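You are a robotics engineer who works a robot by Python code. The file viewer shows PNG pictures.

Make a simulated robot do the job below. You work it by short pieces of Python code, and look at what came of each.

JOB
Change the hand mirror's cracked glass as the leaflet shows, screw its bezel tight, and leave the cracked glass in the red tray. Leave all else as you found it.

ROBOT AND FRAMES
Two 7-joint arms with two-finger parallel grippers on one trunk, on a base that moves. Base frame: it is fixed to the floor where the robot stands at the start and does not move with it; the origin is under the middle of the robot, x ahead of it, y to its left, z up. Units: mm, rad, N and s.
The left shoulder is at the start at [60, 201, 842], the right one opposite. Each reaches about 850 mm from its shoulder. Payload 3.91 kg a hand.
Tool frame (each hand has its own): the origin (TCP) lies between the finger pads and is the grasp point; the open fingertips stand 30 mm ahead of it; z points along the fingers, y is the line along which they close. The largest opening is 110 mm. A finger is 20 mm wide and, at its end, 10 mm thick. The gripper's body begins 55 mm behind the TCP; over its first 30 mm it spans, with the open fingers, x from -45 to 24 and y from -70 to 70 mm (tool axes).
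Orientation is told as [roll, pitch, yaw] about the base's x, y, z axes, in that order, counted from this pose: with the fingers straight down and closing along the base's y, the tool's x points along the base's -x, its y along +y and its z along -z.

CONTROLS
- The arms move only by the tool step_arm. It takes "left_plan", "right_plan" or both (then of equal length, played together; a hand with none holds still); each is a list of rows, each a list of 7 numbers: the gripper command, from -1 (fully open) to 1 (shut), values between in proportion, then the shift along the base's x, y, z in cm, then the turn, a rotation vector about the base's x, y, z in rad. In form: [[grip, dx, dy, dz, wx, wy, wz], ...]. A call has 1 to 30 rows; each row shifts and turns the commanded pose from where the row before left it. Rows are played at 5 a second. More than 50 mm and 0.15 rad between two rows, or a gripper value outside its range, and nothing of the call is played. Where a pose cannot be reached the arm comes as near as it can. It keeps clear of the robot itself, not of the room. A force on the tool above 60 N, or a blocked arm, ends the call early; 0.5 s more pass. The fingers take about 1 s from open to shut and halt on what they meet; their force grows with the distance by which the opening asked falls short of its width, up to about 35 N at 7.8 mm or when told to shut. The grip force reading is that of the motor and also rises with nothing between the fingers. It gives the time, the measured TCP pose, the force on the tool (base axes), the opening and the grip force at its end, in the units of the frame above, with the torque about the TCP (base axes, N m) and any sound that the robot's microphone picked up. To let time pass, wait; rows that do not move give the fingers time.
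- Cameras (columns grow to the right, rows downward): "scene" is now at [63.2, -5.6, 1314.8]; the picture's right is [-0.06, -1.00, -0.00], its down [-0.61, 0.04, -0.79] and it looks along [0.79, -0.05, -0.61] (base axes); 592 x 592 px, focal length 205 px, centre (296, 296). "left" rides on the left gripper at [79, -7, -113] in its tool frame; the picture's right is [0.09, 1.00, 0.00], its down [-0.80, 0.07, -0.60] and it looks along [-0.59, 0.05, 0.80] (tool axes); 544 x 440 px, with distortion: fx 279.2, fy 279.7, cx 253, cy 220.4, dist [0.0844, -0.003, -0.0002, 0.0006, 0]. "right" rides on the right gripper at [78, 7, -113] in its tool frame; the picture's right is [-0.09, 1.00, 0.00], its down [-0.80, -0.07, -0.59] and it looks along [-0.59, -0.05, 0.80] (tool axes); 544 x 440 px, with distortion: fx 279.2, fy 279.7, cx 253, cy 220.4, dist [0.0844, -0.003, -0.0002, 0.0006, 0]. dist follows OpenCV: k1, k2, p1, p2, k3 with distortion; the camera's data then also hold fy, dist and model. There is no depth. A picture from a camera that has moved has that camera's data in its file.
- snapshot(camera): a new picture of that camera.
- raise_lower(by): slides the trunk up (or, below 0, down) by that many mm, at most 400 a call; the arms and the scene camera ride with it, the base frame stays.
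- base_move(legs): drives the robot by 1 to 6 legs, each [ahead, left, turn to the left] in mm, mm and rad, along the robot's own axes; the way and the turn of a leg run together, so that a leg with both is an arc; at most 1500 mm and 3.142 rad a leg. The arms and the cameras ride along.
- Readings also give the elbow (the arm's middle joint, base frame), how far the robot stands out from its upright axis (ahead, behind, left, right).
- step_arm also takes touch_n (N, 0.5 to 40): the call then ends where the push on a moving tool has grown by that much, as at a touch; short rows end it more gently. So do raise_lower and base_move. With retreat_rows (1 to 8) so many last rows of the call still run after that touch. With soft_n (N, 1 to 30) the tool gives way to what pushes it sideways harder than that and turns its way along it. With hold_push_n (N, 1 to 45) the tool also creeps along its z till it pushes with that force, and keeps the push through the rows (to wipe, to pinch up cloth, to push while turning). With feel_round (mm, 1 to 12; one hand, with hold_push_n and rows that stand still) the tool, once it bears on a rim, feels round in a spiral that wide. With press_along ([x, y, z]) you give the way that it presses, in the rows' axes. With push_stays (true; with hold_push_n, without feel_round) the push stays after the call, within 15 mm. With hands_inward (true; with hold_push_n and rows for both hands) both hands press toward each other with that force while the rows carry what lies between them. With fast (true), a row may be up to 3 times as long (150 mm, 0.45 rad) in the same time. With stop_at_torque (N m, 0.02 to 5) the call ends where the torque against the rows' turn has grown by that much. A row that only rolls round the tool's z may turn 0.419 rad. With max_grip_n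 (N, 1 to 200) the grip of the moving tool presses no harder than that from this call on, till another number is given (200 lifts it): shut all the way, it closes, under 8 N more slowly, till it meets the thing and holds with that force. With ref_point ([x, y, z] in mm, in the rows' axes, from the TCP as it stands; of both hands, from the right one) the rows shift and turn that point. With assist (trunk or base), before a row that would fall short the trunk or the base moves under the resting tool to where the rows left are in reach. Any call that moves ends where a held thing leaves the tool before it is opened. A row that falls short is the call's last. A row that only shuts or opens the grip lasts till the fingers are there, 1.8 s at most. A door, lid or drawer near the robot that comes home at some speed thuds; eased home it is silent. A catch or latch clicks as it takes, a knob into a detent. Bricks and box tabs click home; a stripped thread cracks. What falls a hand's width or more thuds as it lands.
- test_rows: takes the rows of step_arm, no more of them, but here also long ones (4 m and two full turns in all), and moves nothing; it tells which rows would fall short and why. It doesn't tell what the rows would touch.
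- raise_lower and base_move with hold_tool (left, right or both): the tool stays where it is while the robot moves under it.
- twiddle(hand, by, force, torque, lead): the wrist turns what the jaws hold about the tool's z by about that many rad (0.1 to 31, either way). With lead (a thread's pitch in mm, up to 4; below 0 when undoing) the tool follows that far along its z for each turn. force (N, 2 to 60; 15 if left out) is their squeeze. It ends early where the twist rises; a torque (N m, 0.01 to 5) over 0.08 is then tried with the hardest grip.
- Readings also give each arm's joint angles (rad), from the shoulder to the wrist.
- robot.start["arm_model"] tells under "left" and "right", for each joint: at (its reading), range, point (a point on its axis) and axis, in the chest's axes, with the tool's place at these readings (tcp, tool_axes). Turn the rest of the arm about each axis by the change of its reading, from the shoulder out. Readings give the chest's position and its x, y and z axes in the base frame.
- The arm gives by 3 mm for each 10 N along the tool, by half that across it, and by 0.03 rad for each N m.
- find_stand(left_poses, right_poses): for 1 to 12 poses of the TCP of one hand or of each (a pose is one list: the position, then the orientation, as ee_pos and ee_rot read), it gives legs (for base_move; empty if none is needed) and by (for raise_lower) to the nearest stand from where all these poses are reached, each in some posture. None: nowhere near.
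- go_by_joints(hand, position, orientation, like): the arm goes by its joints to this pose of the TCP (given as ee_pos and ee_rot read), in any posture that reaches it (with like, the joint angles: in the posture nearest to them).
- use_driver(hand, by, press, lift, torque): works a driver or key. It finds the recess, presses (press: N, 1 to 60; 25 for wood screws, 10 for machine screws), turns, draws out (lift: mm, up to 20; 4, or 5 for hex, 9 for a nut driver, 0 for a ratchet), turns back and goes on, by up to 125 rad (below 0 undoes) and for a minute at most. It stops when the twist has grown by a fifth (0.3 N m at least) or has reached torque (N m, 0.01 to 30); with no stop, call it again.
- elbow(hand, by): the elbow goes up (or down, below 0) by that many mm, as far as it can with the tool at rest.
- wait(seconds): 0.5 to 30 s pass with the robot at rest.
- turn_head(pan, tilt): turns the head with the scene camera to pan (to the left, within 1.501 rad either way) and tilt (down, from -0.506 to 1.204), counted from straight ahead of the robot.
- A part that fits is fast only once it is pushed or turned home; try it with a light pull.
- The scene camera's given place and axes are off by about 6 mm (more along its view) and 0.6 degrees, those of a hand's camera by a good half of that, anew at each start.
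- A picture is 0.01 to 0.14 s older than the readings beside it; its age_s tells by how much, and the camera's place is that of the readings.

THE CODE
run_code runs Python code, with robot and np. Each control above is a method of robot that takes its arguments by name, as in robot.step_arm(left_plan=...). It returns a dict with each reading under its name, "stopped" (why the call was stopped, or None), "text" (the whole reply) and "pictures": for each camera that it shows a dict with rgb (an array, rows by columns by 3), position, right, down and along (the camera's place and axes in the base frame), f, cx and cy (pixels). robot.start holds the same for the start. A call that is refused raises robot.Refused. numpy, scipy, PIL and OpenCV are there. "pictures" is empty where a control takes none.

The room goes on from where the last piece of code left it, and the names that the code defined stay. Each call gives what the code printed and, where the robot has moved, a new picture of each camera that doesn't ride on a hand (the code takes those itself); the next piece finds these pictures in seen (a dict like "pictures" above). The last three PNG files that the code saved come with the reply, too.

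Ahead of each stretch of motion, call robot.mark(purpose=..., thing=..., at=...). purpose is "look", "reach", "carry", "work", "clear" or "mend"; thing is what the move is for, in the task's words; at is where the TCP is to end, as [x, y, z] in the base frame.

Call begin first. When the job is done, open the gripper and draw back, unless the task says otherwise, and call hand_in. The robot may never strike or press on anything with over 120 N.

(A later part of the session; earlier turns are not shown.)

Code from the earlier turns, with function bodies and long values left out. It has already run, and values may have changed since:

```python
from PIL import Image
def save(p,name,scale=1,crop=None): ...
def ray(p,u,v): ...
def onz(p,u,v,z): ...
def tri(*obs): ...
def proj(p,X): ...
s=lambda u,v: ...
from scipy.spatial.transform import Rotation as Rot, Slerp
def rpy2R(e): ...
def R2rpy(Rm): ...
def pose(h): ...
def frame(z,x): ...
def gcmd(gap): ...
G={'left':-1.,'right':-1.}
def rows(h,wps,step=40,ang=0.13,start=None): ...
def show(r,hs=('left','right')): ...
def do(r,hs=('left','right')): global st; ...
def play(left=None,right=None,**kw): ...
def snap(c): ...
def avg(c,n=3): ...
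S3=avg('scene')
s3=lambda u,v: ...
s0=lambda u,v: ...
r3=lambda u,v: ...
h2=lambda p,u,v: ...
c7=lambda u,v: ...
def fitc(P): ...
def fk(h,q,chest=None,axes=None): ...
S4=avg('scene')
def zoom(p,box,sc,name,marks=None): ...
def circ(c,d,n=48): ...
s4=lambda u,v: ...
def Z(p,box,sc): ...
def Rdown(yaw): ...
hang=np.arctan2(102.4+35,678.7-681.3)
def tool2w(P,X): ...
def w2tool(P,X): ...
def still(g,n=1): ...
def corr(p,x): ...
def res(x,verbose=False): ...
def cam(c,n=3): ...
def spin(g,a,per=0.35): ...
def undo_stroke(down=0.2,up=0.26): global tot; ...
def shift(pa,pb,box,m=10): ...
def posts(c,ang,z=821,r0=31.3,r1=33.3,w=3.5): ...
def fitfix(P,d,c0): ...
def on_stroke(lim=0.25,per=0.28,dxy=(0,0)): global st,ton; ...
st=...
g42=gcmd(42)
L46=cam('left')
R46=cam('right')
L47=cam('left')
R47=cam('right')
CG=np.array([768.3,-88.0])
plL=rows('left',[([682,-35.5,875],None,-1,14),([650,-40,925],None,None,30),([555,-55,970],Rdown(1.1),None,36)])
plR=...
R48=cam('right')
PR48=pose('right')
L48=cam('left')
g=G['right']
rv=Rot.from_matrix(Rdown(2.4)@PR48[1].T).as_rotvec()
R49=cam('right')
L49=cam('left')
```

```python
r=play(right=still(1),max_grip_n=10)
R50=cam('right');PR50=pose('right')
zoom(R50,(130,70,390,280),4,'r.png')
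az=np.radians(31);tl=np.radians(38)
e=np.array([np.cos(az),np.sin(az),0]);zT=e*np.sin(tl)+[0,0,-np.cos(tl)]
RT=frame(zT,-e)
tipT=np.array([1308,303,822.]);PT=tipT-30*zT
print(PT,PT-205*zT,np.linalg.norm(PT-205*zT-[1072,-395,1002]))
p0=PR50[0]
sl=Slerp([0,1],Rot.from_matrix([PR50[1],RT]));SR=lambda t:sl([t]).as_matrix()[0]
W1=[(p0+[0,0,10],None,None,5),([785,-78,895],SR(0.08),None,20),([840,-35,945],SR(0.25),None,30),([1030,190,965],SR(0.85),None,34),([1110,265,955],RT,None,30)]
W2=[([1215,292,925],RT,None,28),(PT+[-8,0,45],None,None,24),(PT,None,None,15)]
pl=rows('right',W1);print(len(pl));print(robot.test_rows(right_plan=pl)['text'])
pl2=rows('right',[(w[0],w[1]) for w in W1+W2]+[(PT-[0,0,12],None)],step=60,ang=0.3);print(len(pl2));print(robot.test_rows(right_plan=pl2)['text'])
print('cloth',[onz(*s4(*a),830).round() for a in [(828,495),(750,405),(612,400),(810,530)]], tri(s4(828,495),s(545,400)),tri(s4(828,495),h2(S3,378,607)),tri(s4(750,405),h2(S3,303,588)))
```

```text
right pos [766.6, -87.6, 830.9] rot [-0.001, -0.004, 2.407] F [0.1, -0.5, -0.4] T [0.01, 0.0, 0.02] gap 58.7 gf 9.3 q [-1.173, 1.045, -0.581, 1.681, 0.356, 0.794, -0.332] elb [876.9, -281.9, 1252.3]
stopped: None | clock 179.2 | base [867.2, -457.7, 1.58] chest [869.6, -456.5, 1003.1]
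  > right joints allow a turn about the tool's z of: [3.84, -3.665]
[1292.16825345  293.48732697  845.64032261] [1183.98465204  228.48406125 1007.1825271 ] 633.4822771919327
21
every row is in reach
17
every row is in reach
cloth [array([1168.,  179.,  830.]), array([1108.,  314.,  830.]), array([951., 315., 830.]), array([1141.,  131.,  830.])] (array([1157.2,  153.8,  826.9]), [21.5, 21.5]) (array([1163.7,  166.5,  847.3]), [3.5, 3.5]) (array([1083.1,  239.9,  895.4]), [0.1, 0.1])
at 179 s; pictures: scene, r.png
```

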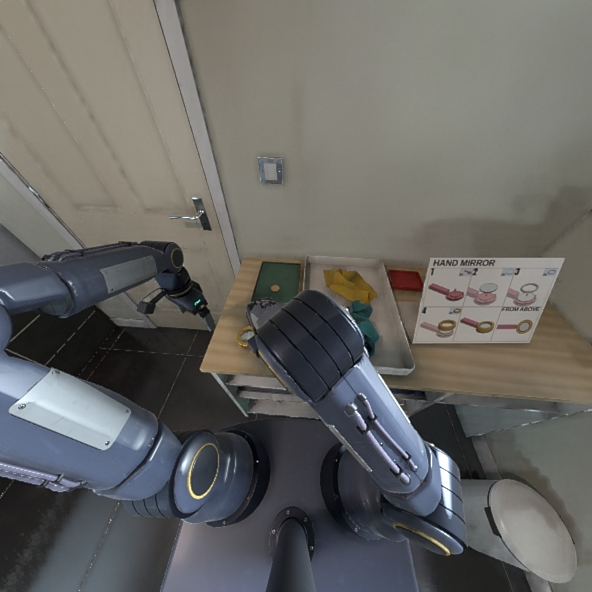

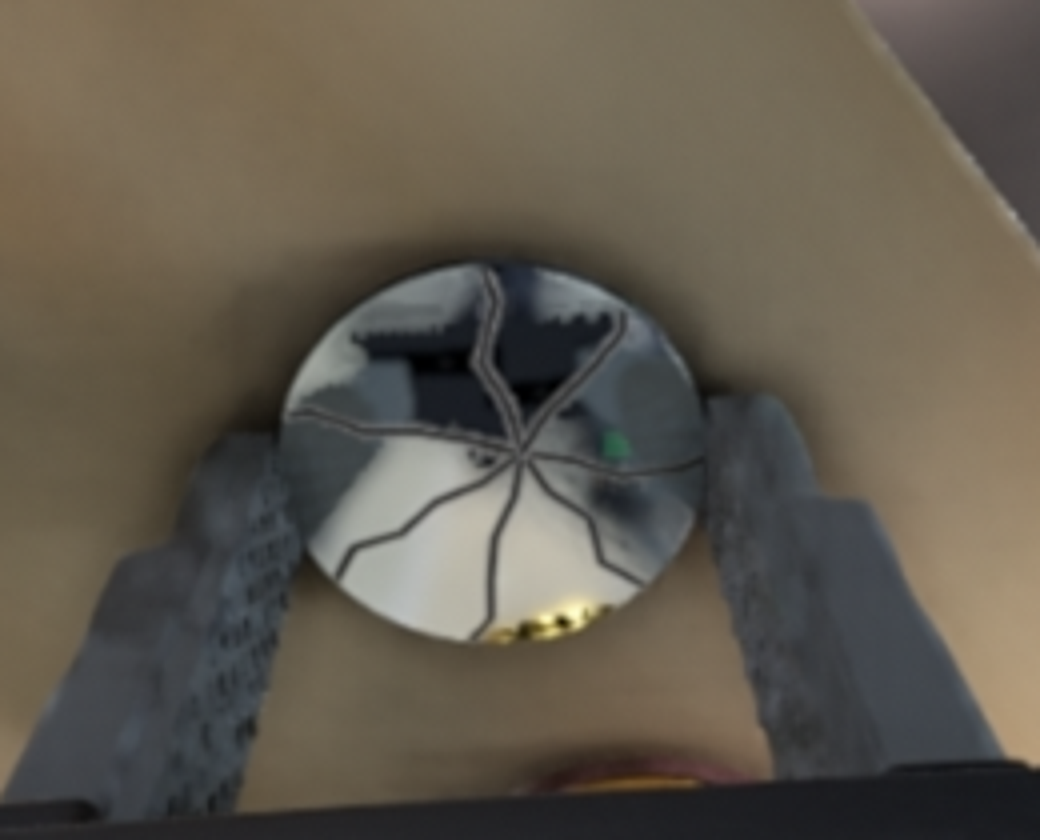

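```python
robot.mark(purpose='carry',thing='cracked glass',at=PT.round().tolist())
W1=[(p0+[0,0,10],None,None,5),([785,-78,895],SR(0.08),None,20),([840,-35,955],SR(0.25),None,30),([1030,180,995],SR(0.85),None,34),([1115,255,995],RT,None,30)]
pl=rows('right',W1)
r=play(right=pl+still(1,1))
R51=cam('right');PR51=pose('right');S51=cam('scene')
Image.fromarray(R51['rgb']).crop((0,0,544,320)).rotate(180).resize((1360,800),Image.BICUBIC).save('r.png')
zoom(S51,(290,200,480,380),6,'s.png')
print(fk('right',st['right_joint angles'])[0].round())
```

```text
right pos [1116.3, 257.6, 993.7] rot [0.003, -0.669, 0.538] F [-0.6, 0.3, 0.3] T [0.04, 0.02, 0.0] gap 58.7 gf 8.6 q [-0.525, 1.292, -1.384, 0.705, 0.379, 1.173, 0.948] elb [951.9, -115.6, 1146.6]
stopped: None | clock 184.3 | base [867.2, -457.7, 1.58] chest [870.7, -454.8, 1002.3]
  > right joints allow a turn about the tool's z of: [2.094, -4.189]
[[1017. -396.  851.]
 [1072. -395. 1003.]
 [1035. -311. 1046.]
 [ 949. -114. 1146.]
 [ 968.  -16. 1149.]
 [1007.  192. 1155.]
 [1045.  214. 1100.]
 [1116.  257.  994.]]
at 184 s; pictures: scene, r.png, s.png
```

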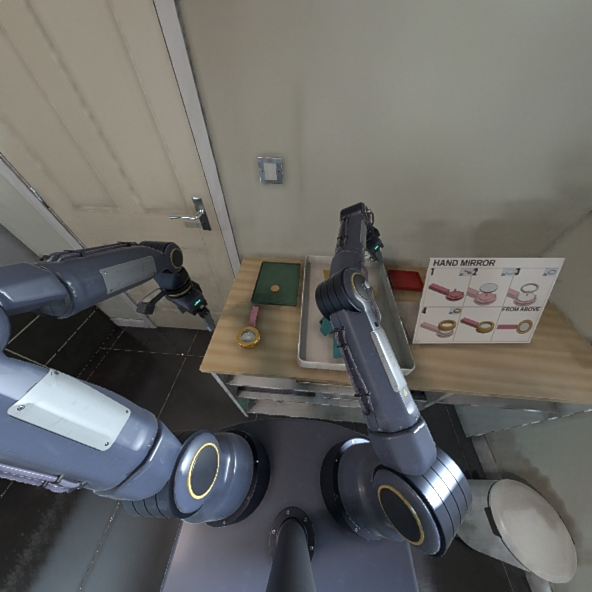

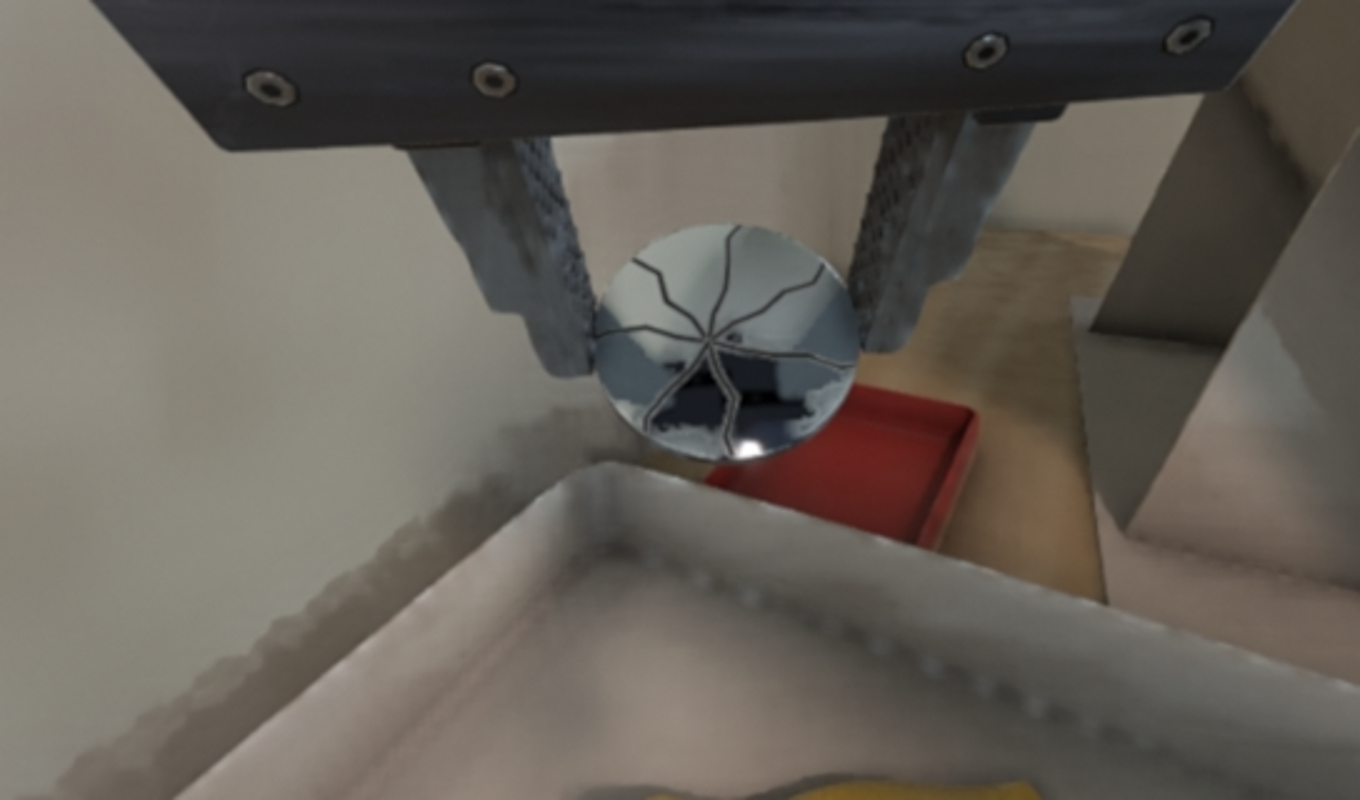

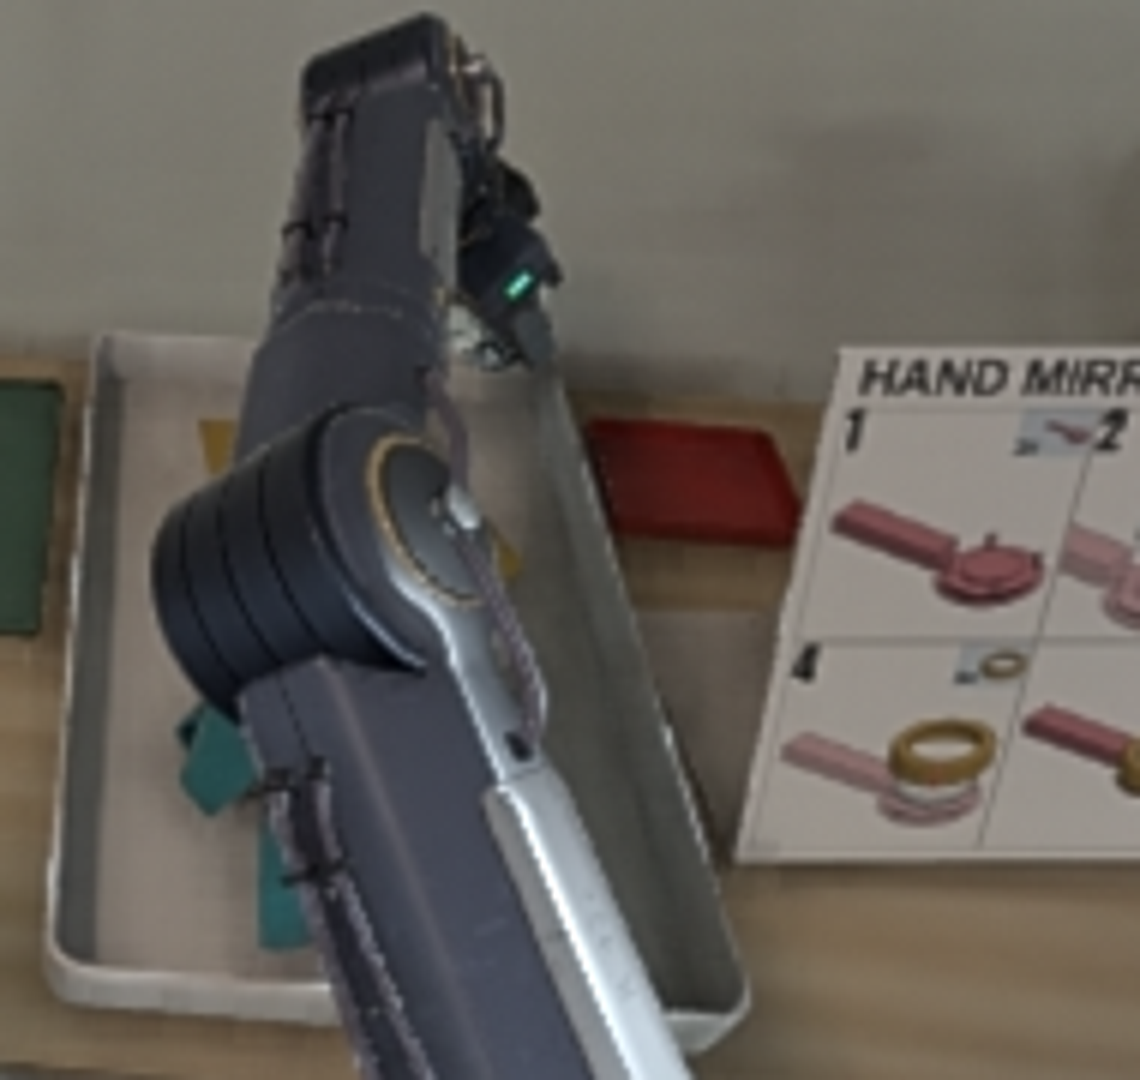

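```python
r51=lambda u,v:(R51,544-u/2.5-.5,320-v/2.5-.5);s51=Z(S51,(290,200),6)
print('red corner',tri(r51(975,409),s51(803,522)),tri(r51(975,409),s0(370,692)),[onz(*r51(975,409),z).round() for z in (812,818,824)])
print('red near rim',[onz(*r51(*a),818).round() for a in [(925,545),(855,384),(706,480)]],'near foot',[onz(*r51(*a),800).round() for a in [(940,545),(975,455)]])
print('big corner',tri(r51(600,463),s4(846,356)),tri(r51(600,463),h2(S3,362,546)))
print('big rim',[onz(*r51(*a),845).round() for a in [(700,483),(900,540),(1110,604),(1350,682)]])
print('cloth',tri(r51(1035,785),s4(828,495)),tri(r51(850,783),s4(750,405)))
print('prop',[onz(*r51(*a),803).round() for a in [(1125,533),(1108,600),(1090,332),(1070,297),(1355,590)]])
o,d=ray(*r51(1358,130));x=onz(*r51(1125,533),803)[0];print(o+d*(x-o[0])/d[0])
print([onz(*s51(*a),818).round() for a in [(583,420),(765,428),(803,522),(615,515)]])
```

```text
red corner (array([1386.5,  247.5,  819.6]), [4.2, 4.2]) (array([1368.6,  244.5,  834.7]), [2.8, 2.8]) [array([1408.,  252.,  812.]), array([1397.,  251.,  818.]), array([1386.,  249.,  824.])]
red near rim [array([1269.,  253.,  818.]), array([1402.,  324.,  818.]), array([1273.,  363.,  818.])] near foot [array([1295.,  251.,  800.]), array([1378.,  248.,  800.])]
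big corner (array([1228.6,  392.4,  845.7]), [1.7, 1.7]) (array([1218.9,  384.9,  856.1]), [0.7, 0.7])
big rim [array([1236.,  344.,  845.]), array([1234.,  255.,  845.]), array([1233.,  187.,  845.]), array([1231.,  131.,  845.])]
cloth (array([1184.1,  203.6,  809.1]), [5.5, 5.5]) (array([1082.4,  226.2,  912.6]), [6.3, 6.3])
prop [array([1335.,  177.,  803.]), array([1287.,  185.,  803.]), array([1580.,  194.,  803.]), array([1657.,  211.,  803.]), array([1336.,  101.,  803.])]
[1334.84505967  123.62486019  986.58444643]
[array([1251.,  347.,  818.]), array([1390.,  345.,  818.]), array([1384.,  244.,  818.]), array([1250.,  243.,  818.])]
at 184 s; pictures: none, as the robot has not moved
```

```python
tipT=np.array([1311,305,822.]);PT=tipT-30*zT
pl=rows('right',[([1215,288,965],RT,None,27),([1280,295,918],None,None,20),(PT+[0,0,24],None,None,13)])
t=robot.test_rows(right_plan=pl+[[1,0,0,-3.8,0,0,0]])['text'];print(t)
if 'every row' in t:
    r=play(right=pl+still(1,1))
    R52=cam('right');PR52=pose('right');S52=cam('scene')
    Image.fromarray(R52['rgb']).crop((0,0,544,320)).rotate(180).resize((1360,800),Image.BICUBIC).save('r.png')
    zoom(S52,(320,220,480,380),6,'s.png')
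    print(fk('right',st['right_joint angles'])[0].round())
```

```text
every row is in reach
right pos [1295.1, 295.3, 869.7] rot [0.006, -0.66, 0.534] F [-0.7, -0.1, -0.3] T [0.05, -0.03, 0.01] gap 58.7 gf 9.1 q [-0.037, 1.393, -1.246, 0.426, 0.401, 0.986, 0.848] elb [1080.2, -63.0, 1064.4]
stopped: None | clock 188.1 | base [867.2, -457.7, 1.58] chest [871.4, -455.0, 1001.5]
  > right joints allow a turn about the tool's z of: [2.269, -4.014]
[[1017. -396.  851.]
 [1072. -396. 1002.]
 [1075. -296. 1020.]
 [1080.  -63. 1062.]
 [1114.   30. 1052.]
 [1187.  229. 1033.]
 [1224.  251.  977.]
 [1294.  294.  871.]]
at 188 s; pictures: scene, r.png, s.png
```

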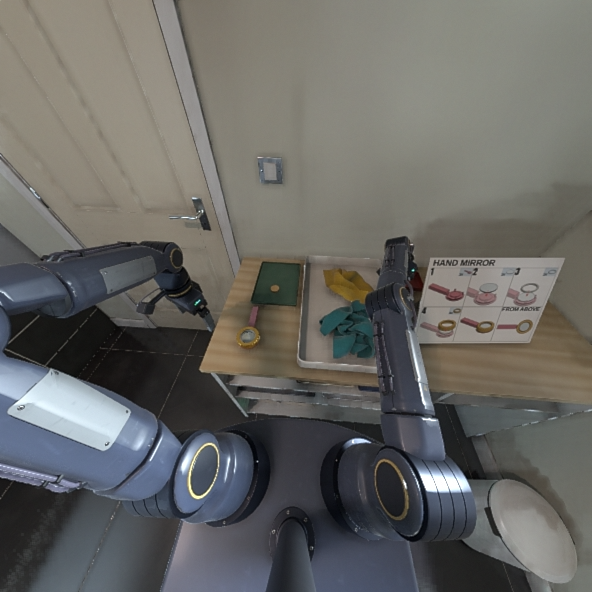

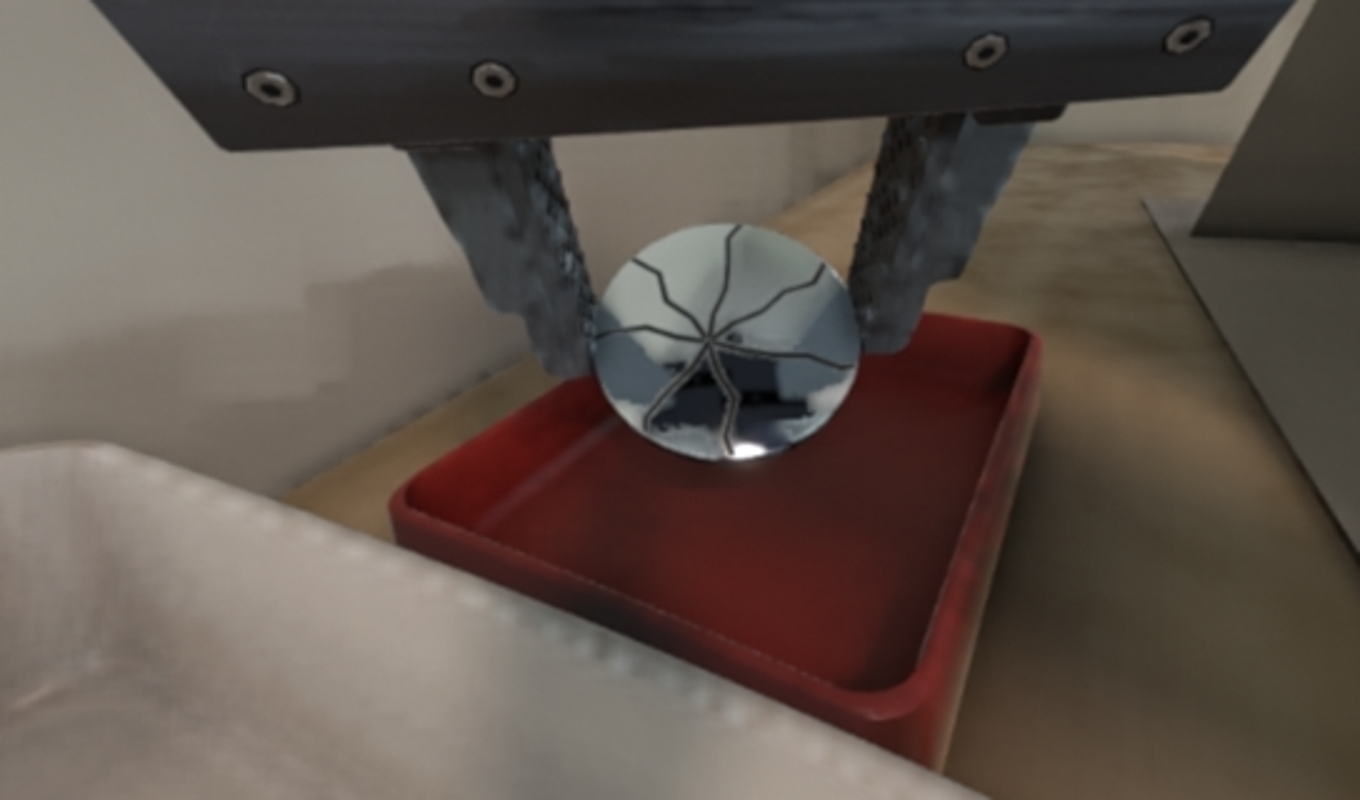

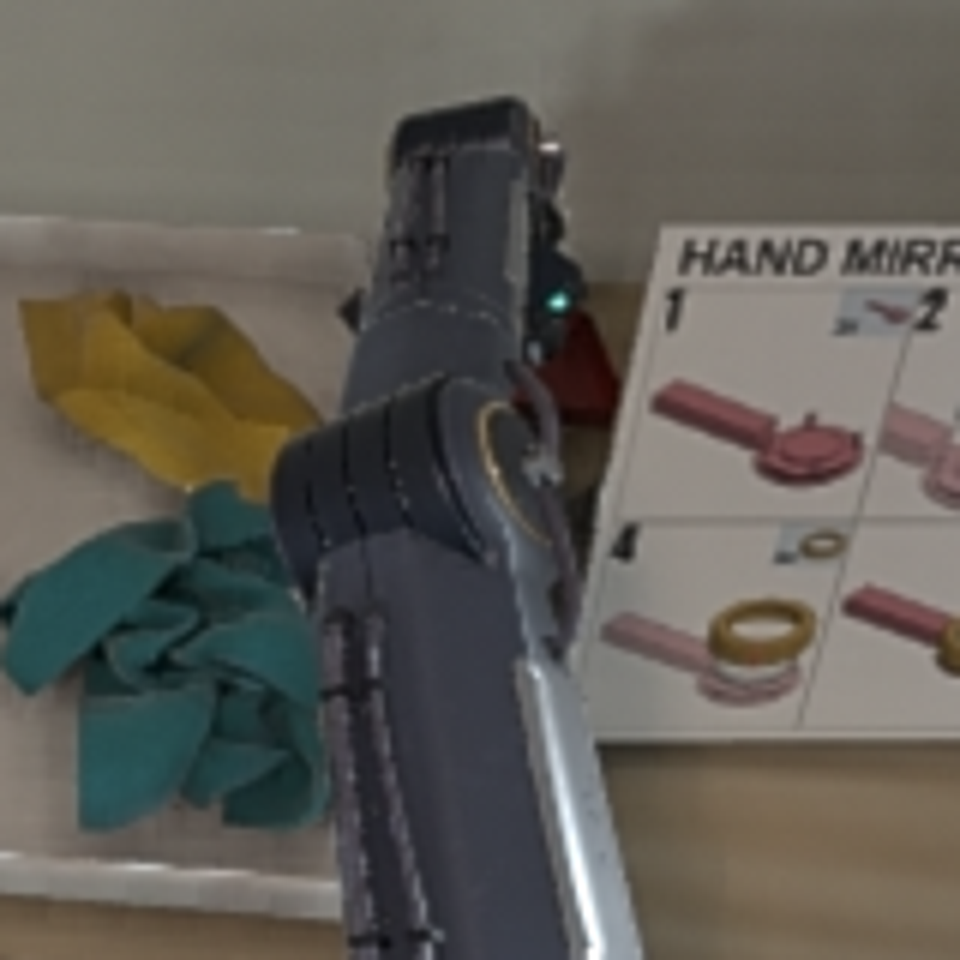

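```python
r52=lambda u,v:(R52,544-u/2.5-.5,320-v/2.5-.5)
print(tri(r51(975,409),r52(1038,333)),[onz(*r52(*a),821).round() for a in [(395,495),(895,705),(1038,333)]],tri(r51(600,463),r52(90,442)))
print(tool2w(PR52,[[30,0,30],[0,45,30],[0,-45,30]]).round())
pl=[[1,0.1,0,-0.5,0,0,0]]*4+[[1,0,0,-0.2,0,0,0]]*2+[[1,0.09,0.05,-0.18,0,0,0]]*6
r=play(right=pl,touch_n=2.5)
R53=cam('right');PR53=pose('right')
Image.fromarray(R53['rgb']).crop((0,0,544,320)).rotate(180).resize((1360,800),Image.BICUBIC).save('r.png')
```

```text
(array([1370. ,  246.2,  831.8]), [1.3, 1.3]) [array([1264.,  361.,  821.]), array([1259.,  255.,  821.]), array([1394.,  246.,  821.])] (array([1235.8,  399.1,  842.2]), [0.5, 0.5])
[[1290.  293.  828.]
 [1288.  343.  846.]
 [1334.  266.  846.]]
right pos [1298.2, 296.3, 844.7] rot [0.006, -0.66, 0.536] F [0.7, 0.9, -1.1] T [0.01, 0.02, 0.0] gap 58.7 gf 9.0 q [-0.016, 1.428, -1.237, 0.421, 0.396, 0.953, 0.866] elb [1082.1, -60.6, 1049.4]
stopped: stopped in row 9 (right hand): the force on the tool changed by as much as was asked; the commanded pose now lies on the row's line, as far along as the tool got | clock 190.4 | base [867.2, -457.7, 1.58] chest [871.4, -455.0, 1001.5]
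  > right joints allow a turn about the tool's z of: [2.094, -4.014]
  > stopped in row 9 (right hand): the force on the tool changed by as much as was asked; the commanded pose now lies on the row's line, as far along as the tool got
at 190 s; pictures: scene, r.png
```

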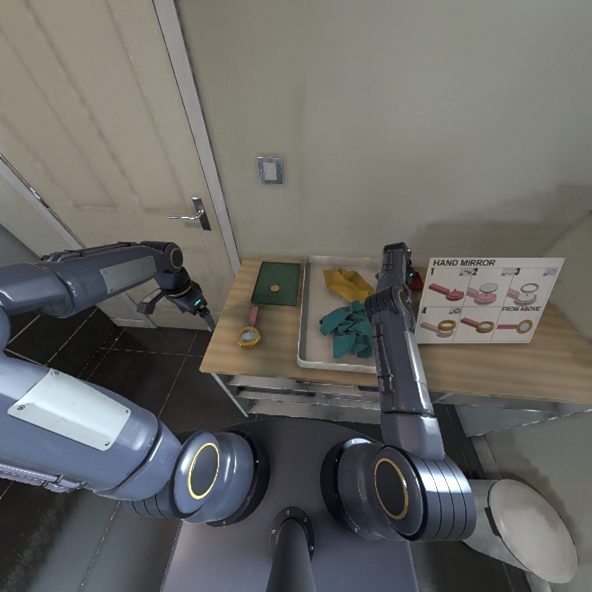

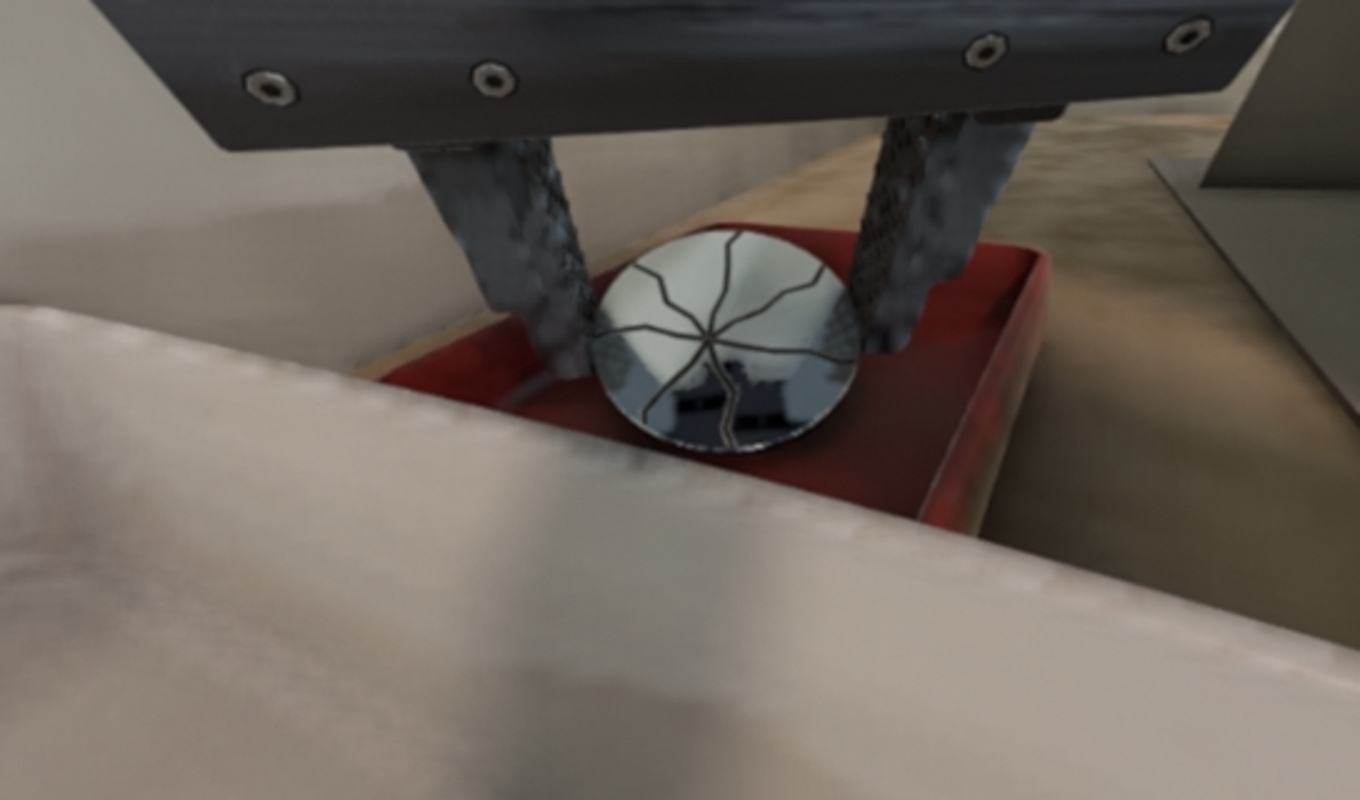

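```python
r=play(right=[[1,0.05,0.03,-0.18,0,0,0]]*5,touch_n=6)
R54=cam('right')
g=gcmd(68)
robot.mark(purpose='clear',thing='cracked glass',at=[1285,295,905])
r=play(right=still(g))
R55=cam('right')
f=lambda p:np.array(Image.fromarray(p['rgb']).crop((100,100,400,280)).rotate(180).resize((900,540),Image.BICUBIC))
Image.fromarray(np.vstack([f(R54),f(R55)])).save('r.png')
```

```text
right pos [1302.2, 295.6, 835.7] rot [0.006, -0.658, 0.534] F [0.0, -0.8, 1.7] T [-0.03, 0.04, 0.01] gap 58.8 gf 9.9 q [0.007, 1.443, -1.234, 0.394, 0.394, 0.951, 0.874] elb [1088.7, -61.1, 1041.4]
stopped: None | clock 191.7 | base [867.2, -457.7, 1.58] chest [871.4, -455.1, 1001.5]
  > right joints allow a turn about the tool's z of: [2.094, -4.014]
right pos [1302.2, 296.0, 835.5] rot [0.005, -0.658, 0.536] F [-0.6, -0.4, 0.5] T [-0.02, -0.02, -0.01] gap 67.9 gf 0.0 q [0.01, 1.445, -1.234, 0.386, 0.394, 0.956, 0.876] elb [1083.9, -61.4, 1042.2]
stopped: None | clock 192.3 | base [867.2, -457.7, 1.58] chest [871.5, -455.0, 1001.5]
  > right joints allow a turn about the tool's z of: [2.094, -4.014]
at 192 s; pictures: scene, r.png
```

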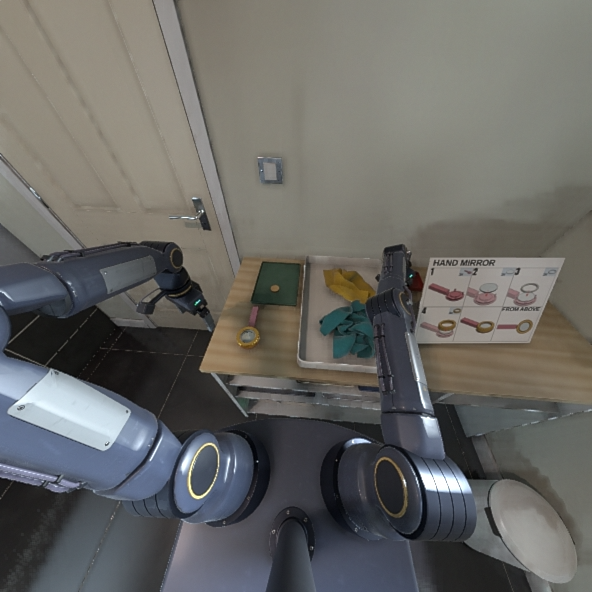

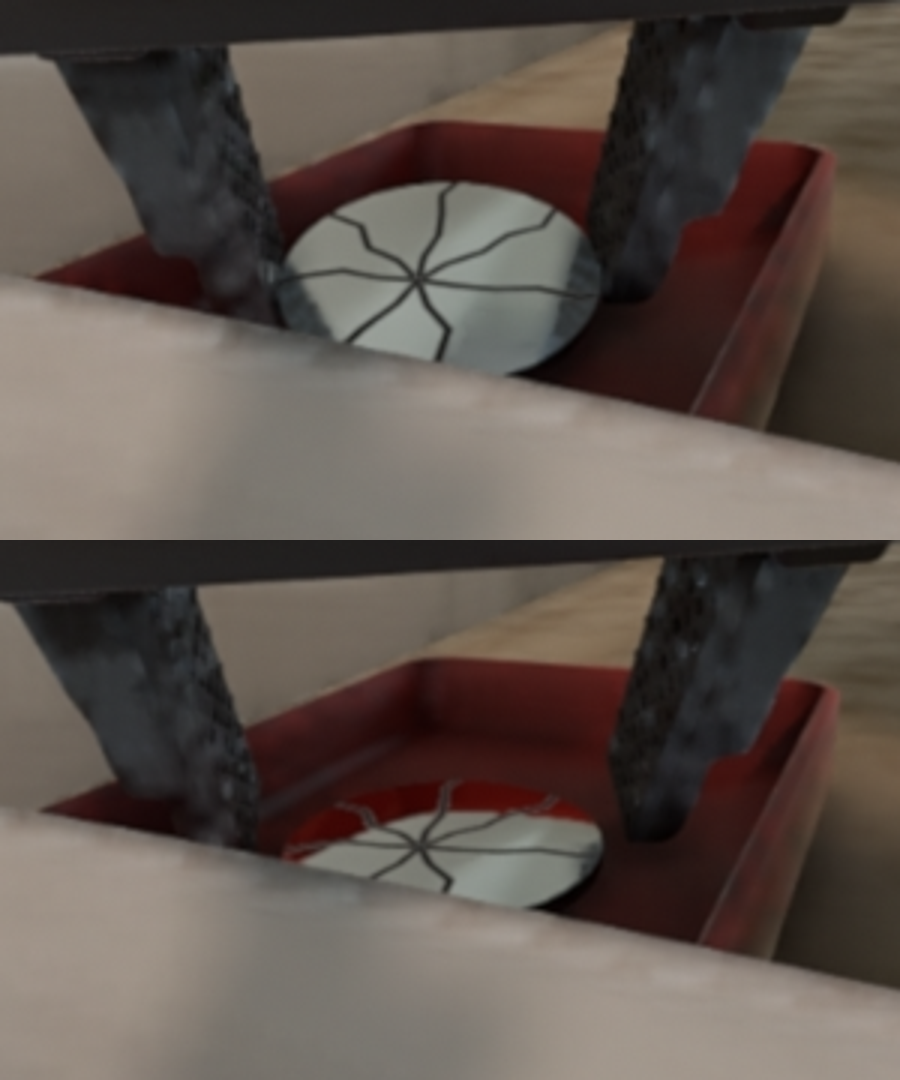

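```python
robot.mark(purpose='clear',thing='red tray',at=[1040,20,1010])
pl=rows('right',[([1296,295.5,872],None,None,13),([1280,295,918],None,-1,25),([1215,288,965],None,None,30),([1115,255,995],None,None,38),([1060,170,1005],Slerp([0,1],Rot.from_matrix([RT,Rdown(1.3)]))([0.3]).as_matrix()[0],None,38),([1040,20,1010],Rdown(1.3),None,32)])
print(len(pl),robot.test_rows(right_plan=pl)['text'])
r=play(right=pl)
S60=cam('scene');L60=cam('left')
Image.fromarray(np.vstack([zoom(p_,(190,240,570,390),4,None) for p_ in (S4,S60)])).save('s.png')
zoom(L60,(80,120,260,270),6,'l.png',[(circ([682.7,-36.5,825.5],76),(0,255,0)),(np.array([[682.7,-36.5,815.5]])+np.outer(np.arange(46,138,4),[np.cos(hang),np.sin(hang),0]),(0,255,0))])
```

```text
20 every row is in reach
right pos [1039.4, 19.2, 1011.9] rot [0.002, -0.004, 1.301] F [-0.3, 0.2, -0.3] T [0.0, 0.0, -0.05] gap 110.4 gf 0.0 q [-0.965, 0.654, -1.119, 1.541, 0.246, 1.258, 0.148] elb [1004.0, -276.6, 1313.2]
stopped: None | clock 196.9 | base [867.2, -457.7, 1.58] chest [870.9, -454.7, 1002.2]
  > right joints allow a turn about the tool's z of: [3.491, -3.665]
at 197 s; pictures: scene, s.png, l.png
```

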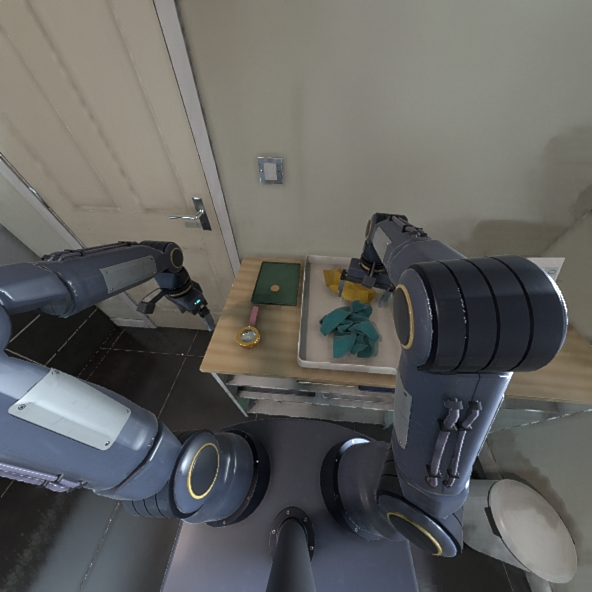

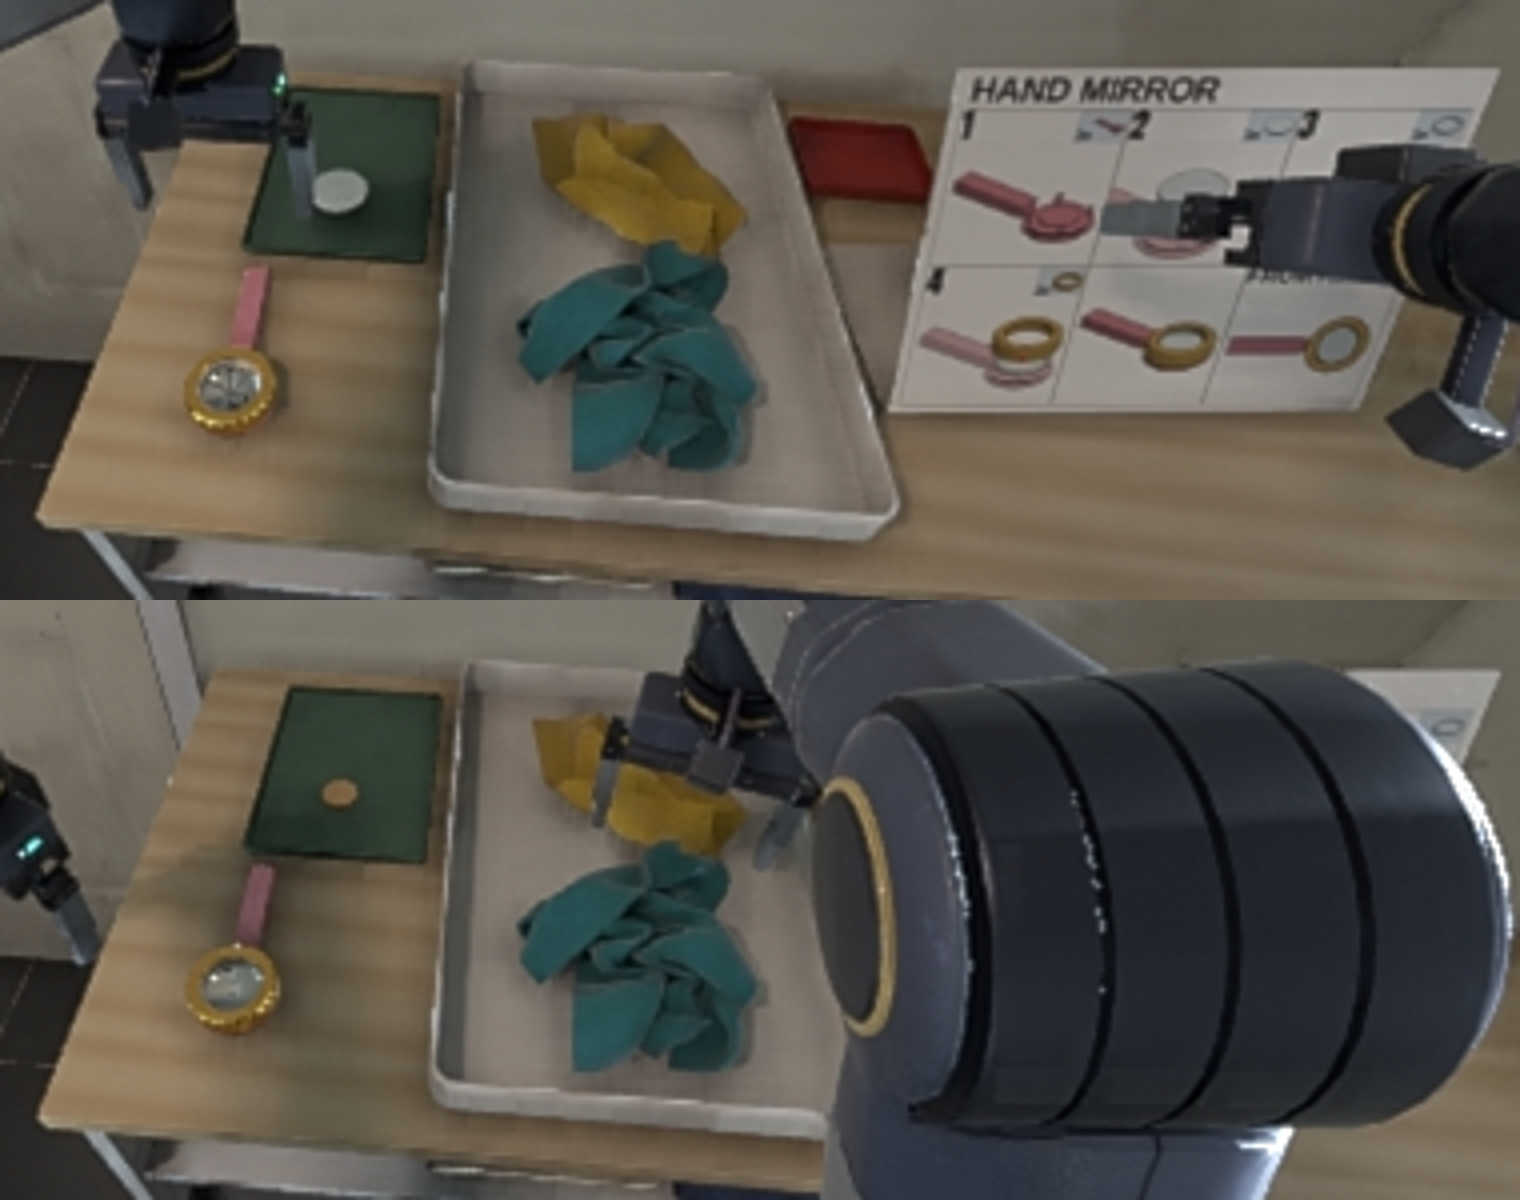

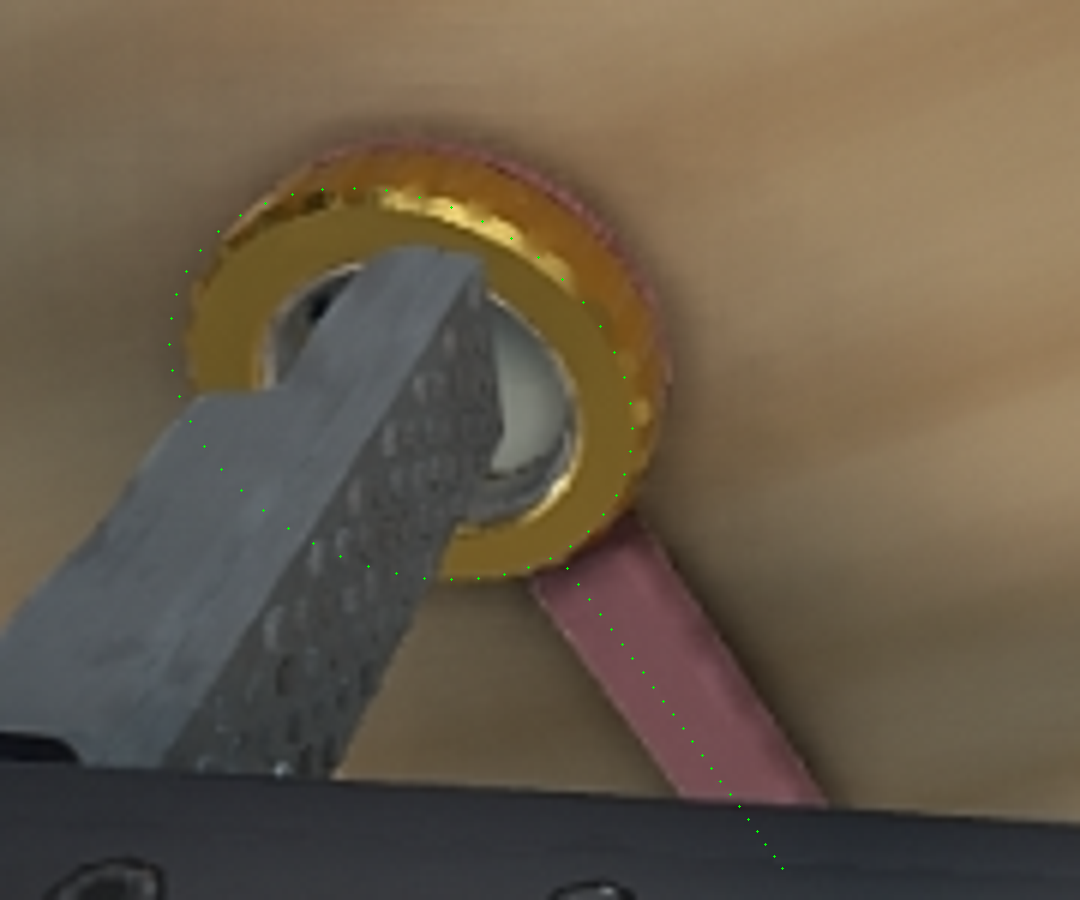

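Request:
hand_in()

```text
Handed in.
```

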